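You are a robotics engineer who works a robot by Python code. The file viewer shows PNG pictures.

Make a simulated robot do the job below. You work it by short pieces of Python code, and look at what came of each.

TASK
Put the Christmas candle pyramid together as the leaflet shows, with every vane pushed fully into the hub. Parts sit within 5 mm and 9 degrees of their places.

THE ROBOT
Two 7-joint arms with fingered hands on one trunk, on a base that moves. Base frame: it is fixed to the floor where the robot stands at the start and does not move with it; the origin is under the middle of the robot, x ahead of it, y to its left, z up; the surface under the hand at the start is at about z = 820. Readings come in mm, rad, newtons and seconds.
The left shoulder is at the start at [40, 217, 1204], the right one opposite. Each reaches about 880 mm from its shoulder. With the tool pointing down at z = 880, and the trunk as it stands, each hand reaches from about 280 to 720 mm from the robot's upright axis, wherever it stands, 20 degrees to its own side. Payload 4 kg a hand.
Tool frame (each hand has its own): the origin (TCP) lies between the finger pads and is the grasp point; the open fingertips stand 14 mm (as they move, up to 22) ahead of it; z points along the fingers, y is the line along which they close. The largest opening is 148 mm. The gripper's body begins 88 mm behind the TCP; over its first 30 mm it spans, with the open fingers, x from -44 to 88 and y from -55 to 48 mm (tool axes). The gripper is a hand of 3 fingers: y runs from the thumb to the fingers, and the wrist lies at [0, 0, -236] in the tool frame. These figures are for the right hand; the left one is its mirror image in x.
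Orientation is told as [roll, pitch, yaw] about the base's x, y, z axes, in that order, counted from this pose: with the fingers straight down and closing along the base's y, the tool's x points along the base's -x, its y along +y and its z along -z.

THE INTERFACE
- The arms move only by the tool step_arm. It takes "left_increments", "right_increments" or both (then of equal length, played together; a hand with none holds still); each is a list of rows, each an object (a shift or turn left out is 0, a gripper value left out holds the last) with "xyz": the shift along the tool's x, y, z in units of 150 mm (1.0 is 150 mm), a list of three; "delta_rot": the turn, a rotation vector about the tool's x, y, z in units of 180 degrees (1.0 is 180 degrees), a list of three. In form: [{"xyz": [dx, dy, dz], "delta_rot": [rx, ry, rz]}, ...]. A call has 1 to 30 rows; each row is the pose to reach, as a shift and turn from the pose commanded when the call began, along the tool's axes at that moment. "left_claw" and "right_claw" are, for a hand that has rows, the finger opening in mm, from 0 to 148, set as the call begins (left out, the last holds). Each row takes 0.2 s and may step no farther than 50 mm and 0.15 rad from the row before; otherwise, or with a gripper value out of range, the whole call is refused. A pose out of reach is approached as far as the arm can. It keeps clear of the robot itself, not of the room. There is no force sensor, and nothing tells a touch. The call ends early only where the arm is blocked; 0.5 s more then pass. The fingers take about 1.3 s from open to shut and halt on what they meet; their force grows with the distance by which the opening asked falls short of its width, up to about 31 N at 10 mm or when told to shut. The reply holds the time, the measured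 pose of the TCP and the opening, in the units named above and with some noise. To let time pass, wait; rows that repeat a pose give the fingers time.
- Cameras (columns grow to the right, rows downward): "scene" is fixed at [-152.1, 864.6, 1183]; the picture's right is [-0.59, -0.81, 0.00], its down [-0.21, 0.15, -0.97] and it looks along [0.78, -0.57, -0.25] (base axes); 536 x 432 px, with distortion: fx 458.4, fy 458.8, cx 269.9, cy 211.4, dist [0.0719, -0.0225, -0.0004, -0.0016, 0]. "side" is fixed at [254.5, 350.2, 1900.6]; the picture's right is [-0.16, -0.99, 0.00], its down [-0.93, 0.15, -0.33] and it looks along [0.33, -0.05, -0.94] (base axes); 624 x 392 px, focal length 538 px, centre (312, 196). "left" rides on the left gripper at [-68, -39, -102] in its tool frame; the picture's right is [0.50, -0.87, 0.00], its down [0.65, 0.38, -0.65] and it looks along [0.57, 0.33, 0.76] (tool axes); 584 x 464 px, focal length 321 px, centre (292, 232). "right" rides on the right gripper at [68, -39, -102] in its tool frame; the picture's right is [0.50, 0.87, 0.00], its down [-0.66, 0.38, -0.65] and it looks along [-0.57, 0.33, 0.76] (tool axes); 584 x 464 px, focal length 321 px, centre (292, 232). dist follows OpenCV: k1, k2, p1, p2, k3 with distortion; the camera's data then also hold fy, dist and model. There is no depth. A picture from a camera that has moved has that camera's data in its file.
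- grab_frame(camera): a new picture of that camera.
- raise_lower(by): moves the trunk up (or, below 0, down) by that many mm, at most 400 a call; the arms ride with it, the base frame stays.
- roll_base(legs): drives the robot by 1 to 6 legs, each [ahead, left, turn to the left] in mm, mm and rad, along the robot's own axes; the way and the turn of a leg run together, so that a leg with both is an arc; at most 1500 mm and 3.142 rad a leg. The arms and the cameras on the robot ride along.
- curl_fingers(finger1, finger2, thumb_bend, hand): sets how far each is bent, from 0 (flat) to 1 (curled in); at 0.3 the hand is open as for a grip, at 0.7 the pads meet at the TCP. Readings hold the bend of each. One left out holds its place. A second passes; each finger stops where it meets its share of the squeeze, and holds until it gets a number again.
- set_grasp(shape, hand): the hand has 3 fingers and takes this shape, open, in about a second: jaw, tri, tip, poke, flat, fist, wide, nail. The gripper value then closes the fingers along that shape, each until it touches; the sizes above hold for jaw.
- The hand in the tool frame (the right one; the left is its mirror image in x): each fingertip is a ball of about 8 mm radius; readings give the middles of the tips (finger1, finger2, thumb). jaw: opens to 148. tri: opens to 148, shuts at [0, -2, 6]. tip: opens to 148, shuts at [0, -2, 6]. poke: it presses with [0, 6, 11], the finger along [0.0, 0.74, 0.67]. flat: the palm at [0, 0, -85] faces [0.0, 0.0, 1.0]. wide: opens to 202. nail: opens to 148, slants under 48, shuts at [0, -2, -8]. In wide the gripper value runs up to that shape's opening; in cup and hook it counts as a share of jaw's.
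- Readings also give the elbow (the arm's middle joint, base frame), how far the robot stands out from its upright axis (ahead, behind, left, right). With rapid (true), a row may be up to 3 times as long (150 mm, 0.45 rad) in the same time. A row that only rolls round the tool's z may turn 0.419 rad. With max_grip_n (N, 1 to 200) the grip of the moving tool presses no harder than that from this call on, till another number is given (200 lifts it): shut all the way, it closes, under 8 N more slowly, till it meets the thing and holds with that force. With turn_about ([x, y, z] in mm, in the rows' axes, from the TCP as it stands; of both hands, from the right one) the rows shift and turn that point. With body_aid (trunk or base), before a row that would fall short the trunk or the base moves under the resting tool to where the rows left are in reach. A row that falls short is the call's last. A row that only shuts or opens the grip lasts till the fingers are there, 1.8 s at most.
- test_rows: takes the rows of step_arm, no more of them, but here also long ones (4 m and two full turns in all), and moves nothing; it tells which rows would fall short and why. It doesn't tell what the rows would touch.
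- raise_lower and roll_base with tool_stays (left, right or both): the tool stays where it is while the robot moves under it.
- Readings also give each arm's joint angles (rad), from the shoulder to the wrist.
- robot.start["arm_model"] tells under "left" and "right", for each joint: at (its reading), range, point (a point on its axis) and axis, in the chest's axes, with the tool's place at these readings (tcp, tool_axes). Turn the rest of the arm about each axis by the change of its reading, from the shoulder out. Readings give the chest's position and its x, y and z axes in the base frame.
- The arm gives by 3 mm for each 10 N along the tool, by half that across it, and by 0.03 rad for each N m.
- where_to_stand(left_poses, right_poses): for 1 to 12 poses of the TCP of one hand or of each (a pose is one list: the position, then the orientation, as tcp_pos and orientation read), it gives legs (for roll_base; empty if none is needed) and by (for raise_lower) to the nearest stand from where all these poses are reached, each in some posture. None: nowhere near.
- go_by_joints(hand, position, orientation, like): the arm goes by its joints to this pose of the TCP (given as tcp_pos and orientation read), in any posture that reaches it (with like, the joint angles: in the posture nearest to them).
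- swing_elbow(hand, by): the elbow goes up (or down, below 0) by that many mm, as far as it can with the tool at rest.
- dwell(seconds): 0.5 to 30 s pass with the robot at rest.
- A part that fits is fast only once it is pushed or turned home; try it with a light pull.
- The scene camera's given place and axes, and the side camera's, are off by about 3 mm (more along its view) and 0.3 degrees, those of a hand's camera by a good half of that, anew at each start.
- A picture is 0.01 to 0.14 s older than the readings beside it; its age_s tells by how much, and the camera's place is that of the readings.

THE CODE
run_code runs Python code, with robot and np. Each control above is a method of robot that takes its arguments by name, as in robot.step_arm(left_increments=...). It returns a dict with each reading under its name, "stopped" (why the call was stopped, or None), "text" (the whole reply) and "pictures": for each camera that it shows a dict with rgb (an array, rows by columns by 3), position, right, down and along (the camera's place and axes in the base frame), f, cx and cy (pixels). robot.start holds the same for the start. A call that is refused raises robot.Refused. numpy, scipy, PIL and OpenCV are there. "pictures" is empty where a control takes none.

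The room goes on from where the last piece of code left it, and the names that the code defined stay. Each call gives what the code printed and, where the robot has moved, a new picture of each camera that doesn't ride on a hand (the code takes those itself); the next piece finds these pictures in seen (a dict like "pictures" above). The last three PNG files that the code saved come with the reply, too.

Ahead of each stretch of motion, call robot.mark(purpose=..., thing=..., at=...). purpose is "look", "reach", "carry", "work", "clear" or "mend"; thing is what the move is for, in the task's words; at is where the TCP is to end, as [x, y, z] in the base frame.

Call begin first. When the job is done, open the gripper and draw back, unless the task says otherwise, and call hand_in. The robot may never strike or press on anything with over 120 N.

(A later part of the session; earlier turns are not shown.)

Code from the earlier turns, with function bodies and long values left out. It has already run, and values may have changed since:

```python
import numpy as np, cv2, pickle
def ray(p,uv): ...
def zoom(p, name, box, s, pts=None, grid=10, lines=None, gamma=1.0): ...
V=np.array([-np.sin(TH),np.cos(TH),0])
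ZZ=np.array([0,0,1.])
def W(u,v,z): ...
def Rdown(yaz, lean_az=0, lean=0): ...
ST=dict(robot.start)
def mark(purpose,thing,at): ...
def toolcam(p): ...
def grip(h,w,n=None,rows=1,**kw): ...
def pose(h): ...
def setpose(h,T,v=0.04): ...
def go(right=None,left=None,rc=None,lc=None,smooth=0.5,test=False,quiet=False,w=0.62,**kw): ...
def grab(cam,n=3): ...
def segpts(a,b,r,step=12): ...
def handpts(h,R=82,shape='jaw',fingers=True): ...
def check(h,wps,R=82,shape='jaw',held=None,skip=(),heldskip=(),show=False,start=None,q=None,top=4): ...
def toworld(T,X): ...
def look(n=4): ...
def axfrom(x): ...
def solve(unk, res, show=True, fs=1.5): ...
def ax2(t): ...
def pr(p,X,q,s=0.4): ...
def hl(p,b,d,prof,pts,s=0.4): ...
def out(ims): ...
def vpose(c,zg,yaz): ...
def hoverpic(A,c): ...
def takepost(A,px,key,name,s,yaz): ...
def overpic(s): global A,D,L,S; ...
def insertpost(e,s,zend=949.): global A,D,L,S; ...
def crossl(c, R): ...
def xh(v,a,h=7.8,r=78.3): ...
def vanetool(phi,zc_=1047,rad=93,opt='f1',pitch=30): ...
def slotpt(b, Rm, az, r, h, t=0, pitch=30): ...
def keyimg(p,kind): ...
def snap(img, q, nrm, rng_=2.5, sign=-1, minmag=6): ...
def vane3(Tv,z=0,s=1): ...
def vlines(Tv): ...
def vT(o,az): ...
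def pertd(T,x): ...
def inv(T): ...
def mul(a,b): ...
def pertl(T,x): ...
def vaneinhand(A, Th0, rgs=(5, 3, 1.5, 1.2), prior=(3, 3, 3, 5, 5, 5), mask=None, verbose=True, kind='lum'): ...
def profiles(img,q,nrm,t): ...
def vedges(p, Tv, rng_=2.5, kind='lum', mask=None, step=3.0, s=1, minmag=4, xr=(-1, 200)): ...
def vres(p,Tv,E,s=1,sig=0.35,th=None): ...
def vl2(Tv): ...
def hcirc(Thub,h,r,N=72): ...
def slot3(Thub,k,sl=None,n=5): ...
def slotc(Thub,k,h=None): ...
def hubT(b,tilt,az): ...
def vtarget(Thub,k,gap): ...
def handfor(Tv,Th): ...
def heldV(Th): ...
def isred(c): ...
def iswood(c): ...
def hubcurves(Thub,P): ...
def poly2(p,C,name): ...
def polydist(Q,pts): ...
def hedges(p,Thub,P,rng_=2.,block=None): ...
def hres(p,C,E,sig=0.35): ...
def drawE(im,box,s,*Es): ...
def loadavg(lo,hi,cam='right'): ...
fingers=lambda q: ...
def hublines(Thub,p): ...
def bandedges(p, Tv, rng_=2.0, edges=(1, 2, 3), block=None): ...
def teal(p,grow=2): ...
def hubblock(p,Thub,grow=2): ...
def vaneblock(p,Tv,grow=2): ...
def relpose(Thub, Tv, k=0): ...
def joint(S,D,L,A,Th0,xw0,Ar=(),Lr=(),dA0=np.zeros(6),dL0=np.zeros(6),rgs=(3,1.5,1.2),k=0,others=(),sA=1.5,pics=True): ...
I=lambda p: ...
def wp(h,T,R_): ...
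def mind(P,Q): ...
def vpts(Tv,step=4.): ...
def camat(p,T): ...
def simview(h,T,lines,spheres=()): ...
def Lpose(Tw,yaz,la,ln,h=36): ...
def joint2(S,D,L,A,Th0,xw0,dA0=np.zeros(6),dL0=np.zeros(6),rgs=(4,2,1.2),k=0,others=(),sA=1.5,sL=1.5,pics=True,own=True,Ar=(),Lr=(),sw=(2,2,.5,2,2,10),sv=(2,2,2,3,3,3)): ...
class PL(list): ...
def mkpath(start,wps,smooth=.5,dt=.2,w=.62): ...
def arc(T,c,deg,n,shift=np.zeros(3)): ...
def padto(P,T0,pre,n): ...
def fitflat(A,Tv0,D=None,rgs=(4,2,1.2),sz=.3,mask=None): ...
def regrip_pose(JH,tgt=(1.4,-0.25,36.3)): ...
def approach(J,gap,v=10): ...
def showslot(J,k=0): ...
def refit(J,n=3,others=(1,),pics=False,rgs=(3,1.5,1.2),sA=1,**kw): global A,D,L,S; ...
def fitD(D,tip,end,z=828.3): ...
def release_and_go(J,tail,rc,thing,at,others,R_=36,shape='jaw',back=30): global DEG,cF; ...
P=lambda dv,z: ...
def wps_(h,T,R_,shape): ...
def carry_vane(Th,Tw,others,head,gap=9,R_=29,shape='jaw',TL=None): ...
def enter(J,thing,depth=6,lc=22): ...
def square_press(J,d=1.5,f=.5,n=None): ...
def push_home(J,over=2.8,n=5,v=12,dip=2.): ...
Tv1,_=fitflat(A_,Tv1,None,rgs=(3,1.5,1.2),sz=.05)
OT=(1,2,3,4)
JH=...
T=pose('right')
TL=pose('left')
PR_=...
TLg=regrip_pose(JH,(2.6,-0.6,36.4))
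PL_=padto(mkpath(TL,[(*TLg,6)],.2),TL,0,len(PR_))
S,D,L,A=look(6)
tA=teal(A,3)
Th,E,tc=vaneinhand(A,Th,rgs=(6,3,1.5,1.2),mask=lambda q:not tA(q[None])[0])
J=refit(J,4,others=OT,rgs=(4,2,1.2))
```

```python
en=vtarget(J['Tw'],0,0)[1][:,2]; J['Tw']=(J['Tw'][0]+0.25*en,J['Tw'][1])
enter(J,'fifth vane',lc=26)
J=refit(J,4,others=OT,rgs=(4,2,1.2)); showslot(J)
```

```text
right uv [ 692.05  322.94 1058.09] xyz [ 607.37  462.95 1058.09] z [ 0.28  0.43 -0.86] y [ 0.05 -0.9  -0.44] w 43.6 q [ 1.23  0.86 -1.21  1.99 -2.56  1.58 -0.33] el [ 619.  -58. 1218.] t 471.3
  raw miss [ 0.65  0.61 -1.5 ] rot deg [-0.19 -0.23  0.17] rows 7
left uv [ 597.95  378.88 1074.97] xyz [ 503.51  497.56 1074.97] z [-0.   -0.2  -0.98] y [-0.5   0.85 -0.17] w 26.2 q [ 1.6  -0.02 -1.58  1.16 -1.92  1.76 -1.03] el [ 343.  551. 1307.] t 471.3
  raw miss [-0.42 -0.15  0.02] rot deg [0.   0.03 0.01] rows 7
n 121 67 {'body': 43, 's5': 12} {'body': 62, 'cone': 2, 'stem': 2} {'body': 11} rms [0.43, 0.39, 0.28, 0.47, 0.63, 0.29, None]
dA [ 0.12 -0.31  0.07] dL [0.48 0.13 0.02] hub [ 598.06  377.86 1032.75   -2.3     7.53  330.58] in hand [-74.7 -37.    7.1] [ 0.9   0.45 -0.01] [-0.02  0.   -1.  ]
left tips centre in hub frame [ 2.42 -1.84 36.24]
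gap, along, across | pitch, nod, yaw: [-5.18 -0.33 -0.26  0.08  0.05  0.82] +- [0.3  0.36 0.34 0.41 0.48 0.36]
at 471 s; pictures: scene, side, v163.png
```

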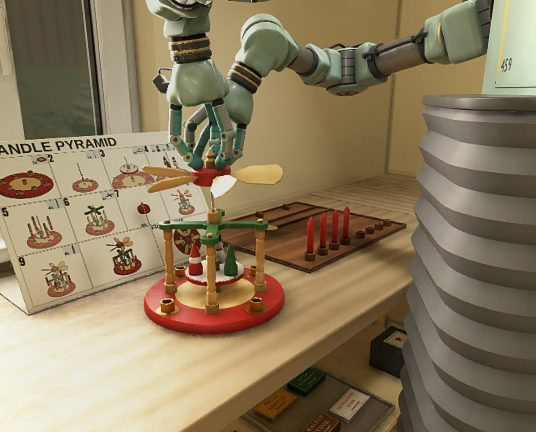

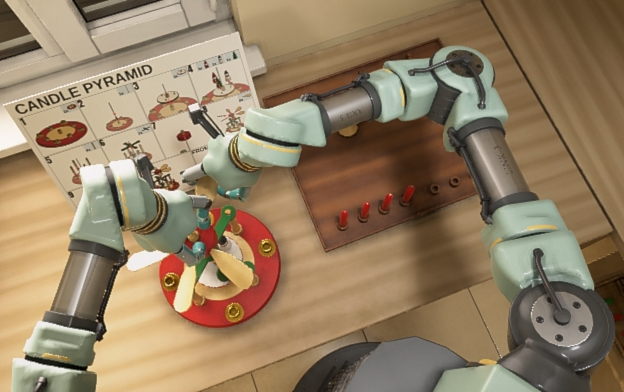

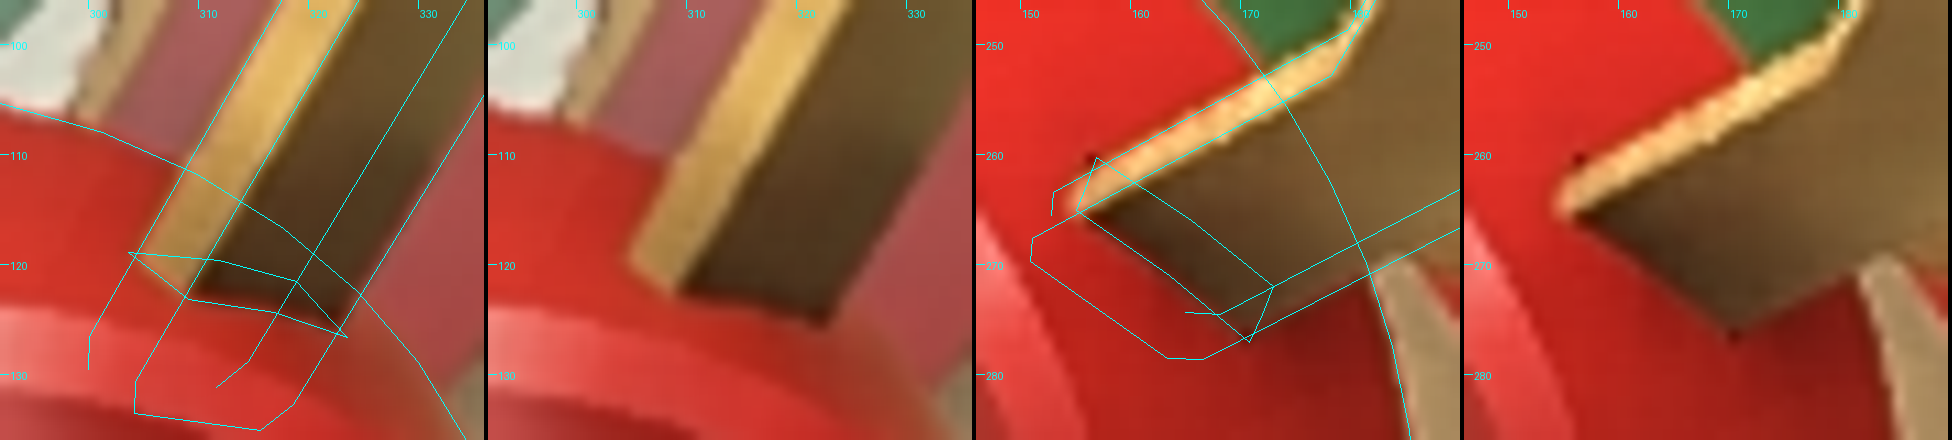

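```python
push_home(J,over=2.8,dip=3.2)
print(ST['left_fingertips'],ST['right_fingertips'])
J['xw']=J['xw']+[-1.5,1,0,5,-3,0]
J=refit(J,4,others=OT,rgs=(8,5,3,1.5,1.2)); showslot(J)
```

```text
[-14.14   7.77  -4.46]
right uv [ 678.17  330.62 1053.3 ] xyz [ 592.17  467.5  1053.3 ] z [ 0.24  0.45 -0.86] y [ 0.03 -0.89 -0.46] w 43.4 q [ 1.2   0.85 -1.19  2.   -2.53  1.57 -0.3 ] el [ 619.  -54. 1208.] t 474.8
  raw miss [ 0.32  0.57 -0.98] rot deg [-0.05 -0.17 -0.09] rows 13
left uv [ 597.85  378.72 1074.82] xyz [ 503.45  497.39 1074.82] z [-0.   -0.2  -0.98] y [-0.5   0.85 -0.17] w 15.5 q [ 1.6  -0.02 -1.58  1.16 -1.92  1.76 -1.03] el [ 343.  551. 1307.] t 474.8
  raw miss [-0.26 -0.44 -0.42] rot deg [-0.03  0.08 -0.03] rows 13
[[-12.4, 8.1, 5.4], [13.5, 7.8, 6.2], [-0.2, -13.8, 5.3]] [[26.7, 15.2, 5.9], [-25.3, 15.2, 5.8], [0.4, -28.4, 4.7]]
n 102 36 {'body': 47, 's5': 12} {'body': 63, 'cone': 1} {'body': 12} rms [0.5, 0.65, 0.3, 0.28, 0.36, 0.2, None]
dA [ 0.28 -0.31  0.29] dL [ 0.12  0.22 -0.16] hub [ 594.95  378.27 1032.71    5.83    1.39  332.16] in hand [-74.6 -35.2   8.6] [ 0.9   0.43 -0.03] [-0.05  0.03 -1.  ]
left tips centre in hub frame [ 1.3  -0.49 36.18]
gap, along, across | pitch, nod, yaw: [-18.88   0.21  -0.65   1.36  -4.11   2.06] +- [0.3  0.76 0.59 0.46 0.5  0.43]
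at 475 s; pictures: scene, side, v164.png
```

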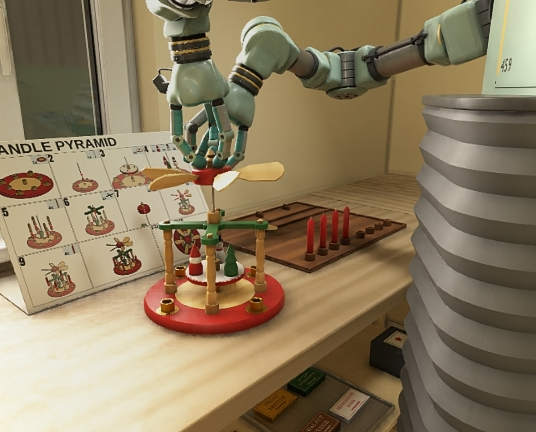

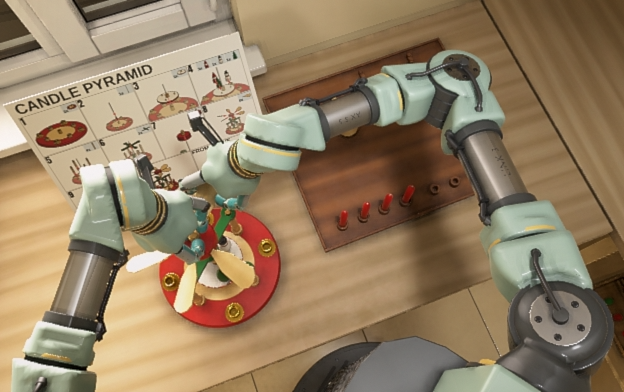

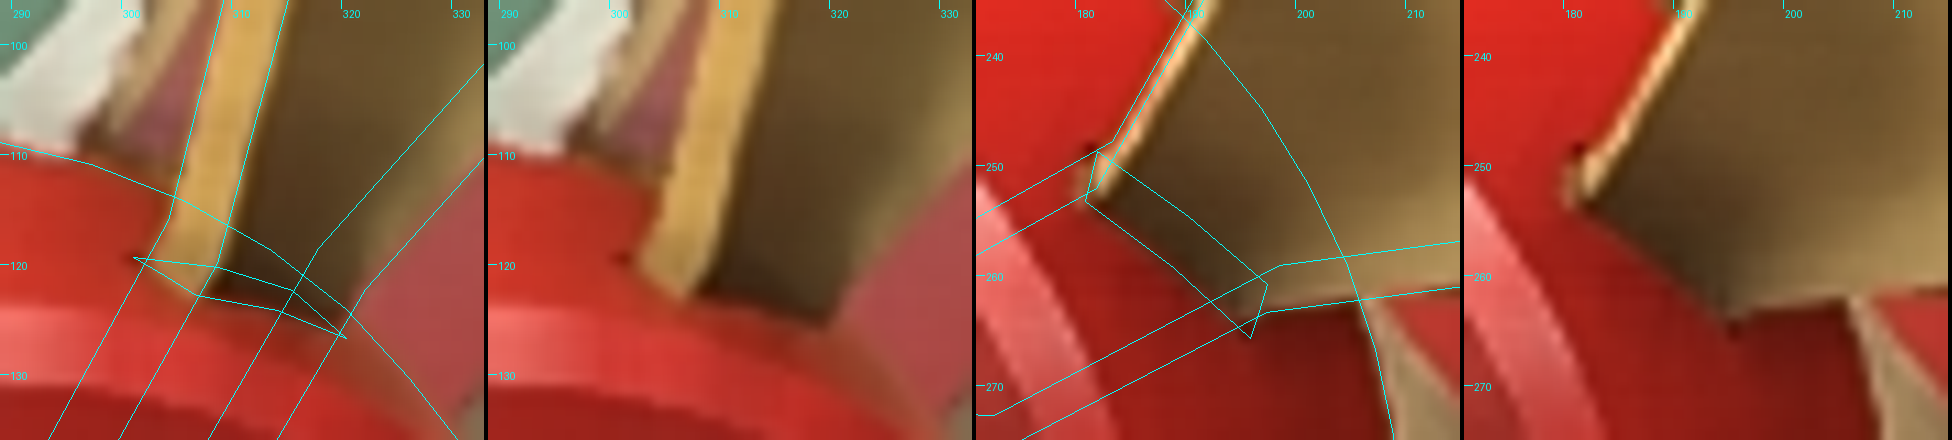

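```python
tc={**A,**toolcam(A)}
out([zoom(tc,None,(30,110,560,464),3,grid=20)])
def jointpos(q,az,off):
    e=np.array([np.cos(np.radians(az)),np.sin(np.radians(az)),0]); n=np.array([-e[1],e[0],0]); n*=np.sign(n@tc['position'])
    r=ray(tc,q); r=r[1] if isinstance(r,tuple) else r; o=tc['position']; t=(off-o@n)/(r@n); X=o+t*r; return round(X@e,1),round(X[2],1)
for off in (9,11):
    print('thumb',[jointpos(q,270,off) for q in ((206,169),(92,189))],'f1',[jointpos(q,30,off) for q in ((408,152),(495,193))])
```

```text
thumb [(np.float64(37.2), np.float64(-14.5)), (np.float64(58.1), np.float64(-41.7))] f1 [(np.float64(45.1), np.float64(-11.0)), (np.float64(56.4), np.float64(-41.9))]
thumb [(np.float64(37.3), np.float64(-17.6)), (np.float64(57.4), np.float64(-43.8))] f1 [(np.float64(44.9), np.float64(-14.2)), (np.float64(55.7), np.float64(-44.0))]
at 475 s; pictures: v165.png
```

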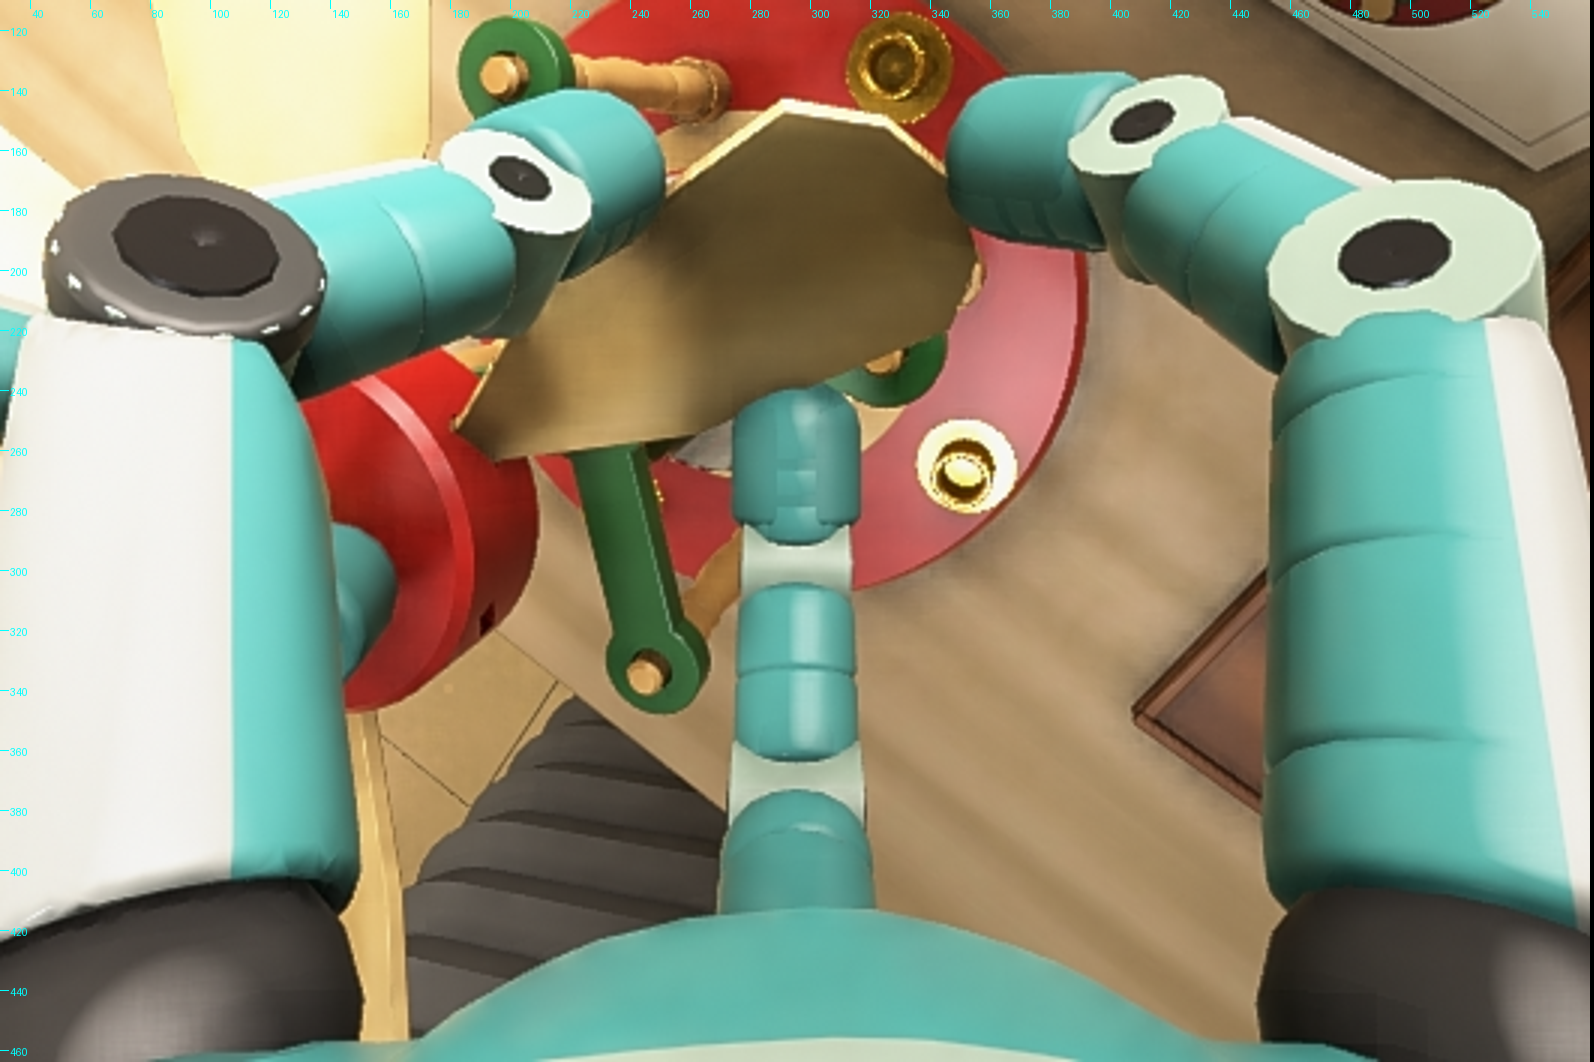

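```python
def chain2(R,thumb=False):
    t=(R-29.5)/(82-29.5); f=lambda a,b:a+(b-a)*t
    return [(40,-92),(f(57,70),f(-42.5,-47)),(f(38 if thumb else 45,78.5),f(-15 if thumb else -12,-17.5)),(R,6)]
def hand2(T,R=29.5,h='right'):
    S_=[]; m=-1 if h=='left' else 1
    for az,Rr,th in zip((30,150,270),np.broadcast_to(R,3),(0,0,1)):
        e=np.array([m*np.cos(np.radians(az)),np.sin(np.radians(az)),0]); c=[e*r+[0,0,z] for r,z in chain2(Rr,th)]
        for a,b,r in zip(c[:-1],c[1:],(11,10,9)): S_+=segpts(a,b,r,4)
    P=np.r_[np.array(S_),handpts(h,30,'jaw',False)]; return np.c_[toworld(T,P[:,:3]),P[:,3]]
Tw_=hubT(W(598,377,1032.7),[0,0],330); NB=vpts(vtarget(Tw_,5,-19),2.5); NH=vpts(vtarget(Tw_,1,-19),4)
def thof(ang,x=84.5):
    # vane in hand; ang = direction tang->blade in the tool's xy plane
    a=np.radians(ang); ex=np.array([np.cos(a),np.sin(a),0]); ez=np.array([0,0,-1.]); return (-x*ex+[0,0,6.5],np.array([ex,np.cross(ez,ex),ez]).T)
for name,ang in (('f1 end',30),('f1 end 25',25),('f1 end 35',35),('f2 end',150),('thumb end',270)):
    print(name,[(g,[mind(hand2(handfor(pertl(vtarget(Tw_,0,g),[0,0,0,p,0,0]),thof(ang))),NB)[0] for p in (0,-3)]) for g in (-21,-16,-12,-6)])
print('opened to 33',[(g,mind(hand2(handfor(vtarget(Tw_,0,g),thof(30)),33),NB)[0]) for g in (-21,-16,-12,-6)])
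for name,ang in (('single low thumb',180),('single low thumb b',0),('f1 low',120),('f1 low b',300)):
    for x in (72,78):
        Th_=thof(ang,x); H=hand2(handfor(vtarget(Tw_,0,-21),Th_),(34,34,34)); print(name,x,mind(H,NB)[0],mind(H,NH)[0])
```

```text
f1 end [(-21, [-5.2, -3.1]), (-16, [-1.1, 0.4]), (-12, [2.2, 3.4]), (-6, [7.1, 8.2])]
f1 end 25 [(-21, [-6.4, -3.5]), (-16, [-2.9, -0.7]), (-12, [0.3, 2.1]), (-6, [5.1, 6.5])]
f1 end 35 [(-21, [-2.9, -1.6]), (-16, [1.3, 2.3]), (-12, [4.7, 5.5]), (-6, [9.7, 10.4])]
f2 end [(-21, [-5.2, -3.1]), (-16, [-1.1, 0.4]), (-12, [2.2, 3.4]), (-6, [7.1, 8.2])]
thumb end [(-21, [-5.2, -3.1]), (-16, [-1.1, 0.4]), (-12, [2.2, 3.4]), (-6, [7.1, 8.2])]
opened to 33 [(-21, -5.9), (-16, -1.9), (-12, 1.4), (-6, 6.3)]
single low thumb 72 3.4 26.2
single low thumb 78 8.9 30.1
single low thumb b 72 -7.1 43.1
single low thumb b 78 -5.3 47.3
f1 low 72 -4.0 43.1
f1 low 78 -2.8 47.3
f1 low b 72 3.4 26.2
f1 low b 78 8.9 30.1
at 475 s; pictures: none, as the robot has not moved
```

```python
Rv=Rdown(130); Pv=np.r_[(Tv1[0]+82*Tv1[1][:,0]-2.5*V)[:2],841.0]; Th_=mul(inv((Pv,Rv)),Tv1); print(Th_[0].round(1),np.degrees(np.arctan2(Th_[1][1,0],Th_[1][0,0])))
HL=hand2(pose('left'),15,'left')
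for p in (0,-3):
    for g in (-21,-19): H=hand2(handfor(pertl(vtarget(Tw_,0,g),[0,0,0,p,0,0]),Th_),30); print(p,g,mind(H,NB)[0],mind(H,NH)[0],mind(H,HL)[0])
tail=[(W(765,150,1000),Rdown(205,240,14),230),(Pv+[0,0,75]+12*V,Rv,230),(Pv+[0,0,40],Rv,90)]
PR_,PL_=release_and_go(J,tail,58,'sixth vane',Pv,OT,R_=37)
rot=lambda b,x:mul(mul(b,inv(PL_[0])),x)
print([min(mind(hand2(a,37),vpts(rot(b,vtarget(J['Tw'],j,-19)),6))[0] for j in OT) for a,b in list(zip(PR_,PL_))[:16]])
if go(right=PR_,left=PL_,test=True):
    mark('reach','sixth vane (left hand turns the hub)',Pv)
    go(right=PR_,left=PL_,rc=58)
    S,D,L,A=look(6)
    Tv1,A_=fitflat(A,Tv1,D,rgs=(6,3,1.5,1.2),sz=.2)
    out([zoom(A_,None,(120,40,460,340),3,lines=vlines(Tv1)),zoom(L,None,(150,0,450,300),3)])
```

```text
[-64.5 -50.7   6.1] 39.89044281330575
0 -21 -0.8 37.3 1.3
0 -19 0.9 38.6 3.1
-3 -21 0.2 36.3 3.1
-3 -19 1.9 37.6 4.8
hands 23.1 own vane [1.7, 1.7, 1.1, 3.4, 12.8, 25.3, 33.9, 37.8, 44.9, 58.6]
other vanes [37.7, 37.7, 40.0, 46.7, 61.3, 83.9, 105.3, 121.1, 137.5, 143.3, 146.9, 147.6, 147.0, 147.4]
clear: [(('hand', 'hubm'), 32, 0), (('hand', 'table'), 33, 27), (('hand', 'qA'), 53, 0), (('hand', 'fin'), 54, 0), (('hand', 'armA62'), 59, 0)] q [ 1.13  1.12 -1.5   1.3  -2.09  1.43  1.26] err 0.0
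[42.6, 42.6, 44.9, 51.9, 66.6, 89.0, 110.1, 125.2, 135.7, 139.0, 140.1, 139.7, 138.6, 138.7, 140.8, 142.1]
30 rows: ok
right uv [792.37  18.98 880.65] xyz [770.14 187.34 880.65] z [-0.  0. -1.] y [-0.65  0.76  0.  ] w 58.7 q [ 0.79  1.06 -0.93  1.31 -2.41  1.7   1.11] el [ 572. -150. 1171.] t 482.1
  raw miss [ 0.46  1.41 -0.35] rot deg [0.07 0.24 0.23] rows 30
left uv [ 598.08  379.03 1073.72] xyz [ 503.6   497.74 1073.72] z [ 0.17 -0.11 -0.98] y [-0.98  0.03 -0.17] w 14.3 q [ 1.51  0.05 -1.46  1.41 -2.23  1.77  0.16] el [ 327.  571. 1283.] t 482.1
  raw miss [ 0.76 -0.7  -0.99] rot deg [-0.17 -0.02  0.06] rows 30
edges 128 15 rms [np.float64(0.19), np.float64(0.11)] tang tip [873.78  20.29 834.83] az 180.2 hand corr [-0.33 -1.24  1.6 ] [-0. -0. -0.]
at 482 s; pictures: scene, side, v166.png
```

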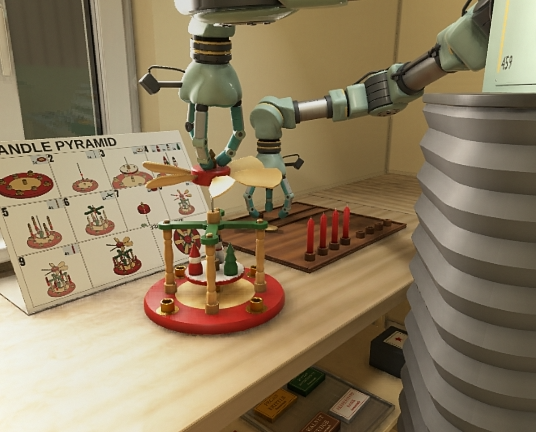

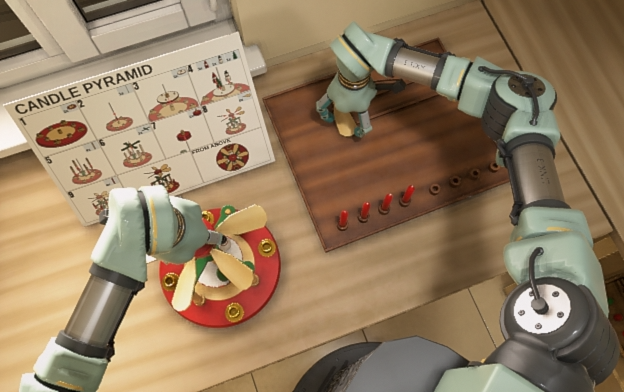

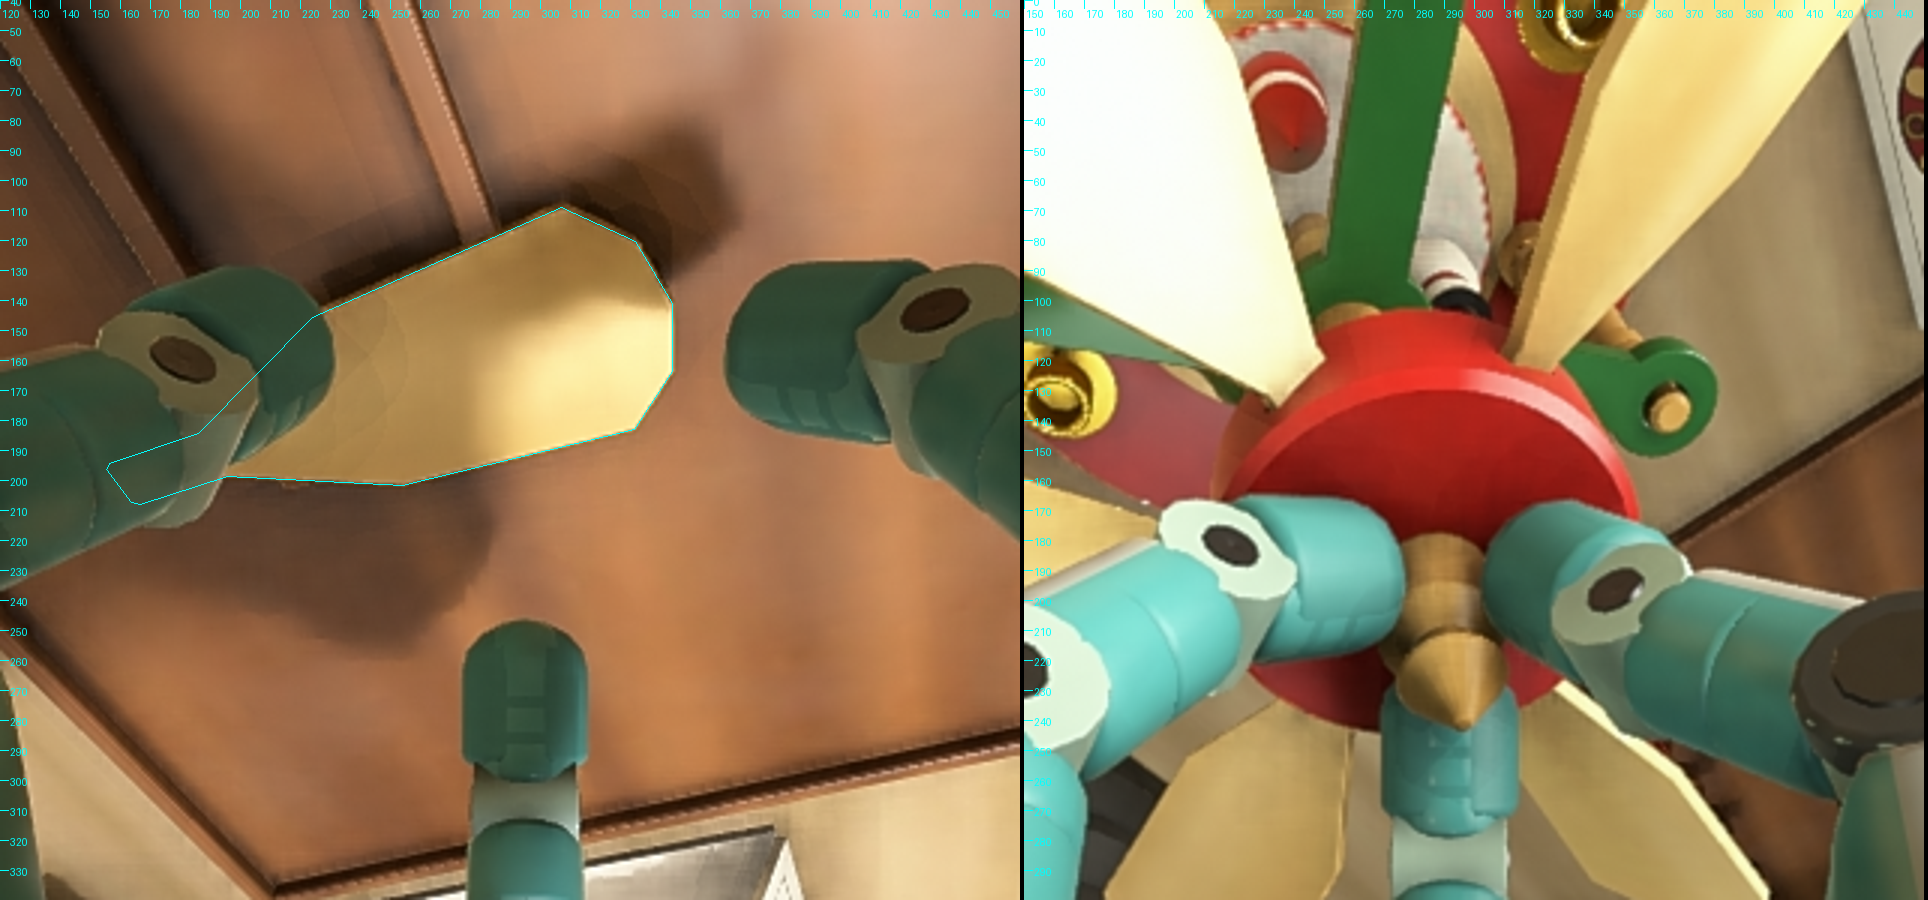

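```python
Tn=hubT(W(598,377,1032.7),[0,0],330)
Hs=[hand2(handfor(pertl(vtarget(Tn,0,g),[0,0,0,-2,0,0]),Th_),30) for g in (-21,-6)]
for la,ln in ((90,12),(110,14),(130,15)):
    print(la,ln,[(yaz,mind(Hs[0],hand2(Lpose(Tn,yaz,la,ln),15,'left'))[0],mind(Hs[1],hand2(Lpose(Tn,yaz,la,ln),23,'left'))[0]) for yaz in (95,105,112,120)])
```

```text
90 12 [(95, 15.3, 27.1), (105, 12.0, 22.3), (112, 8.4, 20.7), (120, 2.2, 14.7)]
110 14 [(95, 18.5, 30.8), (105, 14.3, 25.3), (112, 12.5, 23.2), (120, 6.3, 19.2)]
130 15 [(95, 21.0, 33.4), (105, 15.8, 27.4), (112, 13.9, 24.6), (120, 10.5, 23.4)]
at 482 s; pictures: none, as the robot has not moved
```

```python
setpose('right',A_['T'],0.1); T=pose('right'); TL=pose('left')
Pv=np.r_[(Tv1[0]+82*Tv1[1][:,0]-2.5*V)[:2],841.0]
PR_=mkpath(T,[(Pv+[0,0,13],Rv,50),(Pv,Rv,18)],.3)
Rn=Rdown(108,105,13); tipc=toworld(TL,[0,0,6])[0]+4*ZZ
PL_=[TL,(TL[0]+2*ZZ,TL[1])]+mkpath((TL[0]+4*ZZ,TL[1]),[(tipc-6*Rn[:,2],Rn,50)],.4); n=max(len(PR_),len(PL_)); print(len(PR_),len(PL_))
go(right=padto(PR_,T,0,n),left=padto(PL_,TL,0,n),lc=30)
A=grab('right',3); tA=teal(A,3)
Th,E,tc=vaneinhand(A,mul(inv(A['T']),Tv1),rgs=(5,3,1.5,1.2),mask=lambda q:not tA(q[None])[0]); print(ST['right_fingertips'])
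out([zoom(tc,None,(120,90,460,340),4,lines=vlines(Th))])
```

```text
8 16
right uv [791.87  17.62 841.41] xyz [769.93 185.91 841.41] z [ 0. -0. -1.] y [-0.64  0.77 -0.  ] w 58.7 q [ 0.74  1.01 -0.92  1.23 -2.41  1.6   1.12] el [ 567. -137. 1154.] t 485.6
  raw miss [0.15 0.26 0.75] rot deg [-0.26 -0.07 -0.17] rows 16
left uv [ 598.9   380.26 1078.94] xyz [ 504.14  499.11 1078.94] z [ 0.06 -0.22 -0.97] y [-0.3   0.93 -0.23] w 30.0 q [ 1.59  0.03 -1.57  1.24 -1.92  1.68 -1.17] el [ 334.  564. 1309.] t 485.6
  raw miss [0.15 0.61 1.29] rot deg [-0.06 -0.38 -0.24] rows 16
edges 195 rms px 0.24 tang tip [-65.5 -50.1   7. ] x=84 at [-0.7  3.3  6.8] along [ 0.77  0.64 -0.  ] up [-0. -0. -1.] sd [0.11 0.34 0.54 0.55 0.38 0.26]
[[32.4, 19.5, 4.5], [-32.6, 18.1, 5.8], [0.9, -37.3, 5.7]]
at 486 s; pictures: scene, side, v167.png
```

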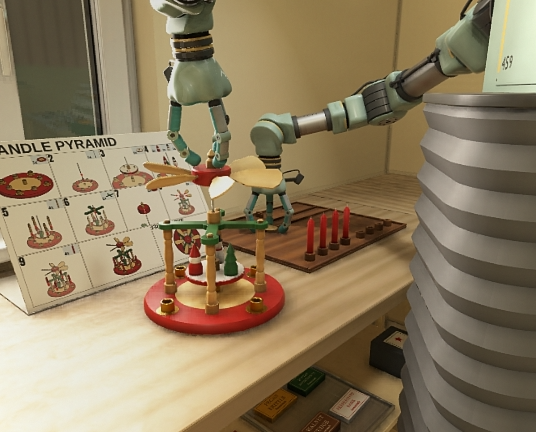

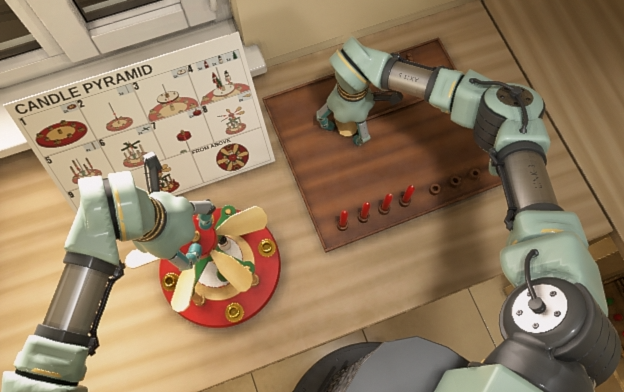

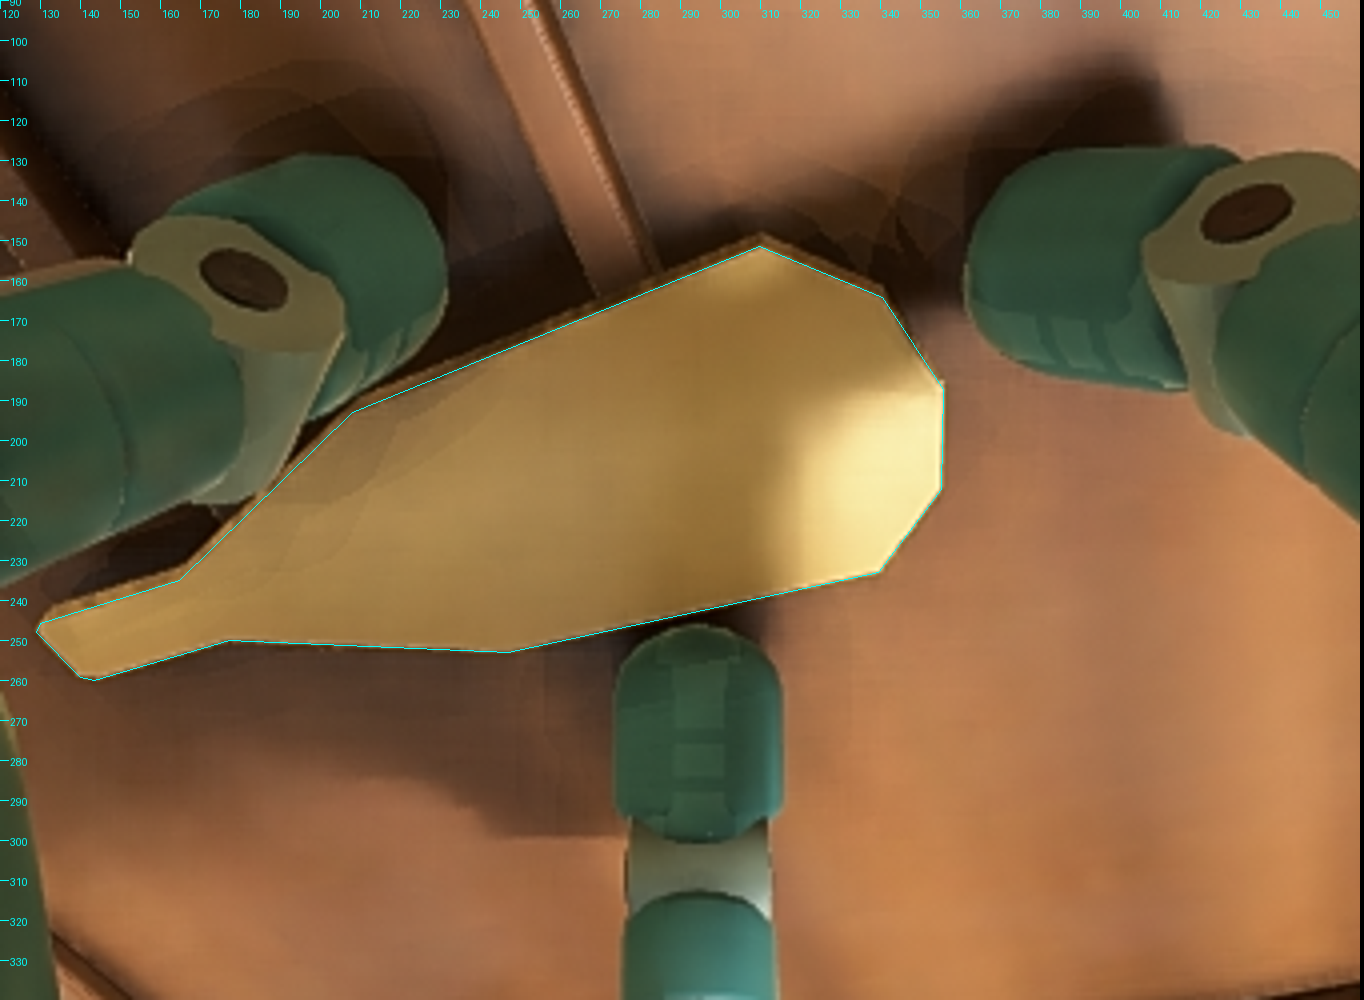

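```python
grip('right',38,3)
A=grab('right',3); tA=teal(A,3)
Th1,E,tc=vaneinhand(A,Th,rgs=(8,5,3,1.5,1.2),mask=lambda q:not tA(q[None])[0])
T=pose('right'); mark('carry','sixth vane',handfor(vtarget(Tn,0,-19),Th1)[0])
go(right=[(T[0]+16*ZZ,T[1],30)],smooth=.2)
S,D,L,A=look(4); tA=teal(A,3)
Th,E,tc=vaneinhand(A,Th1,rgs=(6,3,1.5,1.2),mask=lambda q:not tA(q[None])[0]); print(ST['right_fingertips'],np.degrees(np.arctan2(Th[1][1,0],Th[1][0,0])))
out([zoom(tc,None,(110,90,460,340),4,lines=vlines(Th))])
OT=(1,2,3,4,5)
JH=joint2(S,D,L,A,Th,np.array([598,377,1032.7,-5,3,330.]),own=False,others=OT,sL=1,rgs=(8,5,3,1.5,1.2),sw=(3,3,.5,4,4,10))
```

```text
right width 42.2 tips [[22.9, 12.8, 5.2], [-28.2, 16.2, 5.9], [-0.1, -27.4, 5.3]] bend [0.6, 0.57, 0.59] t 486.9
edges 142 rms px 0.19 tang tip [-70.3 -49.    7. ] x=84 at [-4.5  3.3  6.6] along [ 0.78  0.62 -0.01] up [-0.   -0.01 -1.  ] sd [0.11 0.42 0.62 0.63 0.36 0.26]
right uv [792.12  18.17 856.85] xyz [770.07 186.5  856.85] z [ 0.   -0.01 -1.  ] y [-0.64  0.77 -0.  ] w 41.1 q [ 0.76  1.03 -0.93  1.26 -2.41  1.64  1.13] el [ 565. -142. 1161.] t 488.2
  raw miss [ 0.39  0.82 -1.31] rot deg [-0.26  0.08 -0.11] rows 4
edges 135 rms px 0.23 tang tip [-69.9 -49.6   8.1] x=84 at [-4.6  3.2  6.8] along [ 0.78  0.63 -0.01] up [-0.02  0.01 -1.  ] sd [0.12 0.43 0.65 0.63 0.36 0.27]
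[[22.5, 13.9, 5.1], [-28.2, 16.2, 5.9], [-0.1, -27.4, 5.3]] 39.00514460830841
n 0 0 {} {'body': 68, 'cone': 4, 'stem': 1, 's0': 24} {'body': 10} rms [None, None, None, 0.34, 0.68, 0.25, None]
dA [0. 0. 0.] dL [-0.68 -0.7  -0.76] hub [ 598.34  377.43 1032.6    -5.32    3.09  328.48] in hand [-69.9 -49.6   8.1] [ 0.78  0.63 -0.01] [-0.02  0.01 -1.  ]
left tips centre in hub frame [ 2.38  0.66 39.42]
at 488 s; pictures: scene, side, v168.png, v169.png
```

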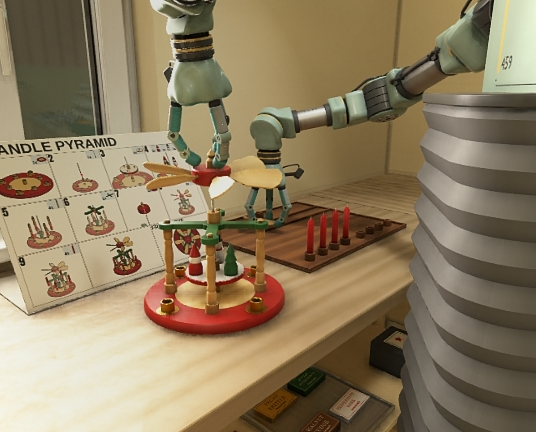

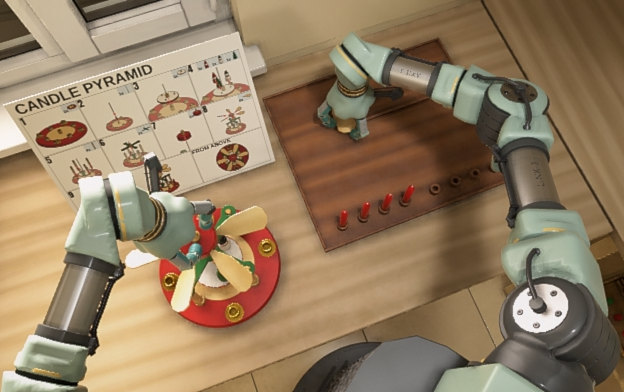

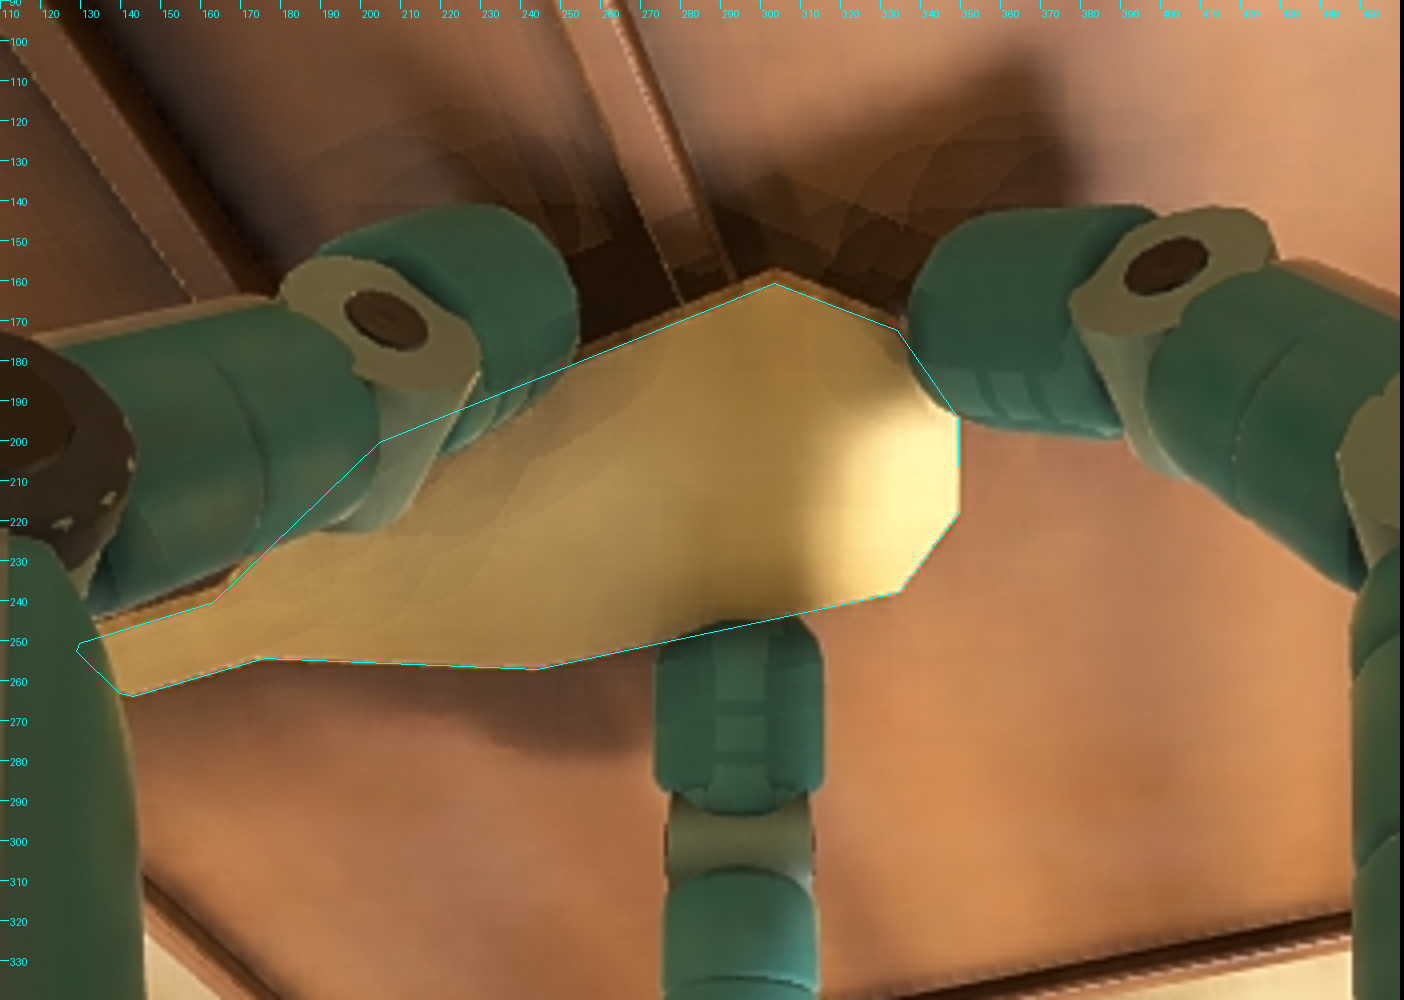

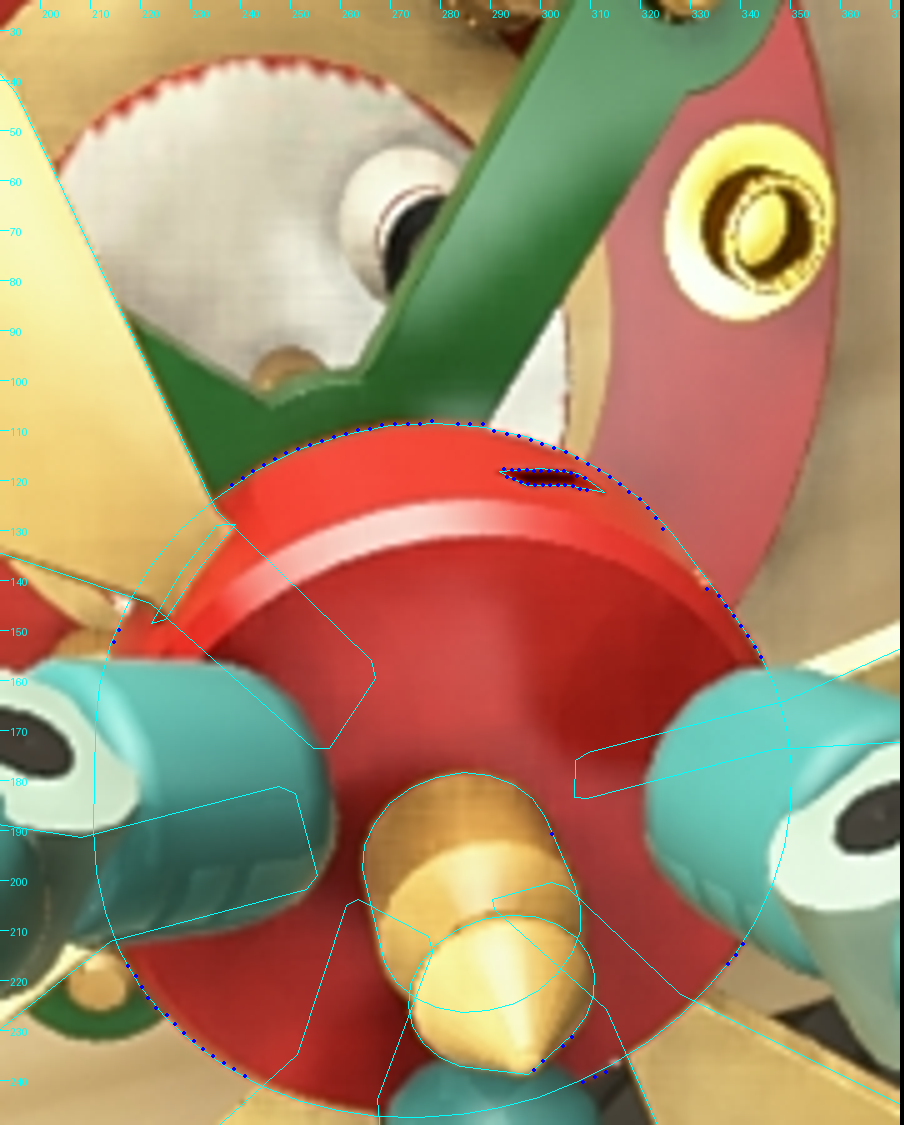

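```python
setpose('left',JH['L']['T'],0.1); TLg=regrip_pose(JH,(2.4,0,36.4)); T=pose('right'); TL=pose('left'); Tw=JH['Tw']
vt=lambda g:handfor(pertl(vtarget(Tw,0,g),[0,0,0,-1.5,0,0]),Th)
wps=[(T[0]+[0,0,55]+10*V,Rdown(145),150),(W(790,120,1010),Rdown(215,240,16),240),(vt(62)[0]+[0,0,10],vt(62)[1],220),(*vt(22),120),(*vt(9),30)]
PR_=mkpath(T,wps); VV=np.vstack([vpts(vtarget(Tw,j,-19),3) for j in (1,5)]); RR=(26.5,32.5,27.5)
print(len(PR_),[mind(hand2(a,RR),VV)[0] for a in PR_[-12:]+[vt(-6),vt(-19)]],[mind(vpts(mul(a,Th),6),VV)[0] for a in PR_[-12:]],mind(hand2(vt(-21),RR),hand2(TLg,15,'left')))
check('right',wps,R=36,held=heldV(Th),top=6,heldskip=('table',))
PL_=padto(mkpath(TL,[(*TLg,6)],.2),TL,0,len(PR_))
if go(right=PL(PR_),left=PL_,test=True):
    go(right=PL(PR_),left=PL_)
    S,D,L,A=look(6); tA=teal(A,3)
    Th,E,tc=vaneinhand(A,Th,rgs=(6,3,1.5,1.2),mask=lambda q:not tA(q[None])[0])
    J=joint2(S,D,L,A,Th,JH['xw'],others=OT,sL=1,sA=2,rgs=(8,5,3,1.5,1.2),sw=(1,1,.5,2,2,3))
```

```text
28 [124.5, 114.5, 105.3, 97.0, 90.0, 83.9, 72.8, 55.9, 41.1, 33.6, 30.3, 29.1, 16.3, 5.8] [135.7, 122.3, 110.9, 101.4, 92.7, 84.6, 73.4, 59.9, 50.3, 45.1, 42.7, 41.8] (12.8, 105, 78)
clear: [(('held', 'hubm'), 3, 27), (('hand', 'table'), 14, 0), (('held', 'fin'), 26, 27), (('held', 'shaft'), 33, 27), (('held', 'leaflet'), 41, 9), (('hand', 'leaflet'), 59, 14)] q [ 1.51  0.91 -1.61  1.97 -2.41  1.3  -0.31] err 0.0
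28 rows: ok
right uv [ 705.05  311.22 1061.27] xyz [ 622.57  454.28 1061.27] z [ 0.31  0.44 -0.84] y [ 0.22 -0.9  -0.38] w 41.5 q [ 1.23  0.9  -1.22  2.   -2.56  1.53 -0.5 ] el [ 618.  -69. 1227.] t 494.2
  raw miss [-0.1  -0.98 -1.44] rot deg [ 0.3  -0.23 -0.07] rows 28
left uv [ 598.37  378.41 1075.21] xyz [ 504.02  497.19 1075.21] z [ 0.06 -0.22 -0.97] y [-0.3   0.93 -0.23] w 30.0 q [ 1.59  0.03 -1.57  1.25 -1.92  1.67 -1.16] el [ 333.  564. 1306.] t 494.2
  raw miss [ 0.88 -0.63  0.84] rot deg [-0.03 -0.05  0.02] rows 28
edges 117 rms px 0.33 tang tip [-69.8 -49.9   6.3] x=84 at [-4.   2.3  6. ] along [ 0.78  0.62 -0.  ] up [-0.02  0.02 -1.  ] sd [0.14 0.52 0.73 0.74 0.36 0.29]
n 121 58 {'body': 2} {'body': 71, 'cone': 3, 'stem': 3, 's0': 24} {'body': 8} rms [0.42, 0.49, 0.59, 0.37, 0.24, 0.25, None]
dA [-1.09 -1.17  0.99] dL [ 0.3  -0.38  0.98] hub [ 598.2   377.45 1032.71   -5.13    3.86  328.6 ] in hand [-69.9 -49.9   6.3] [ 0.78  0.62 -0.  ] [-0.02  0.02 -1.  ]
left tips centre in hub frame [ 3.52 -0.41 37.48]
gap, along, across | pitch, nod, yaw: [ 9.13 -2.08  2.43 -0.1   0.69  0.3 ] +- [0.21 0.57 0.5  0.55 0.44 0.43]
at 494 s; pictures: scene, side, v170.png
```

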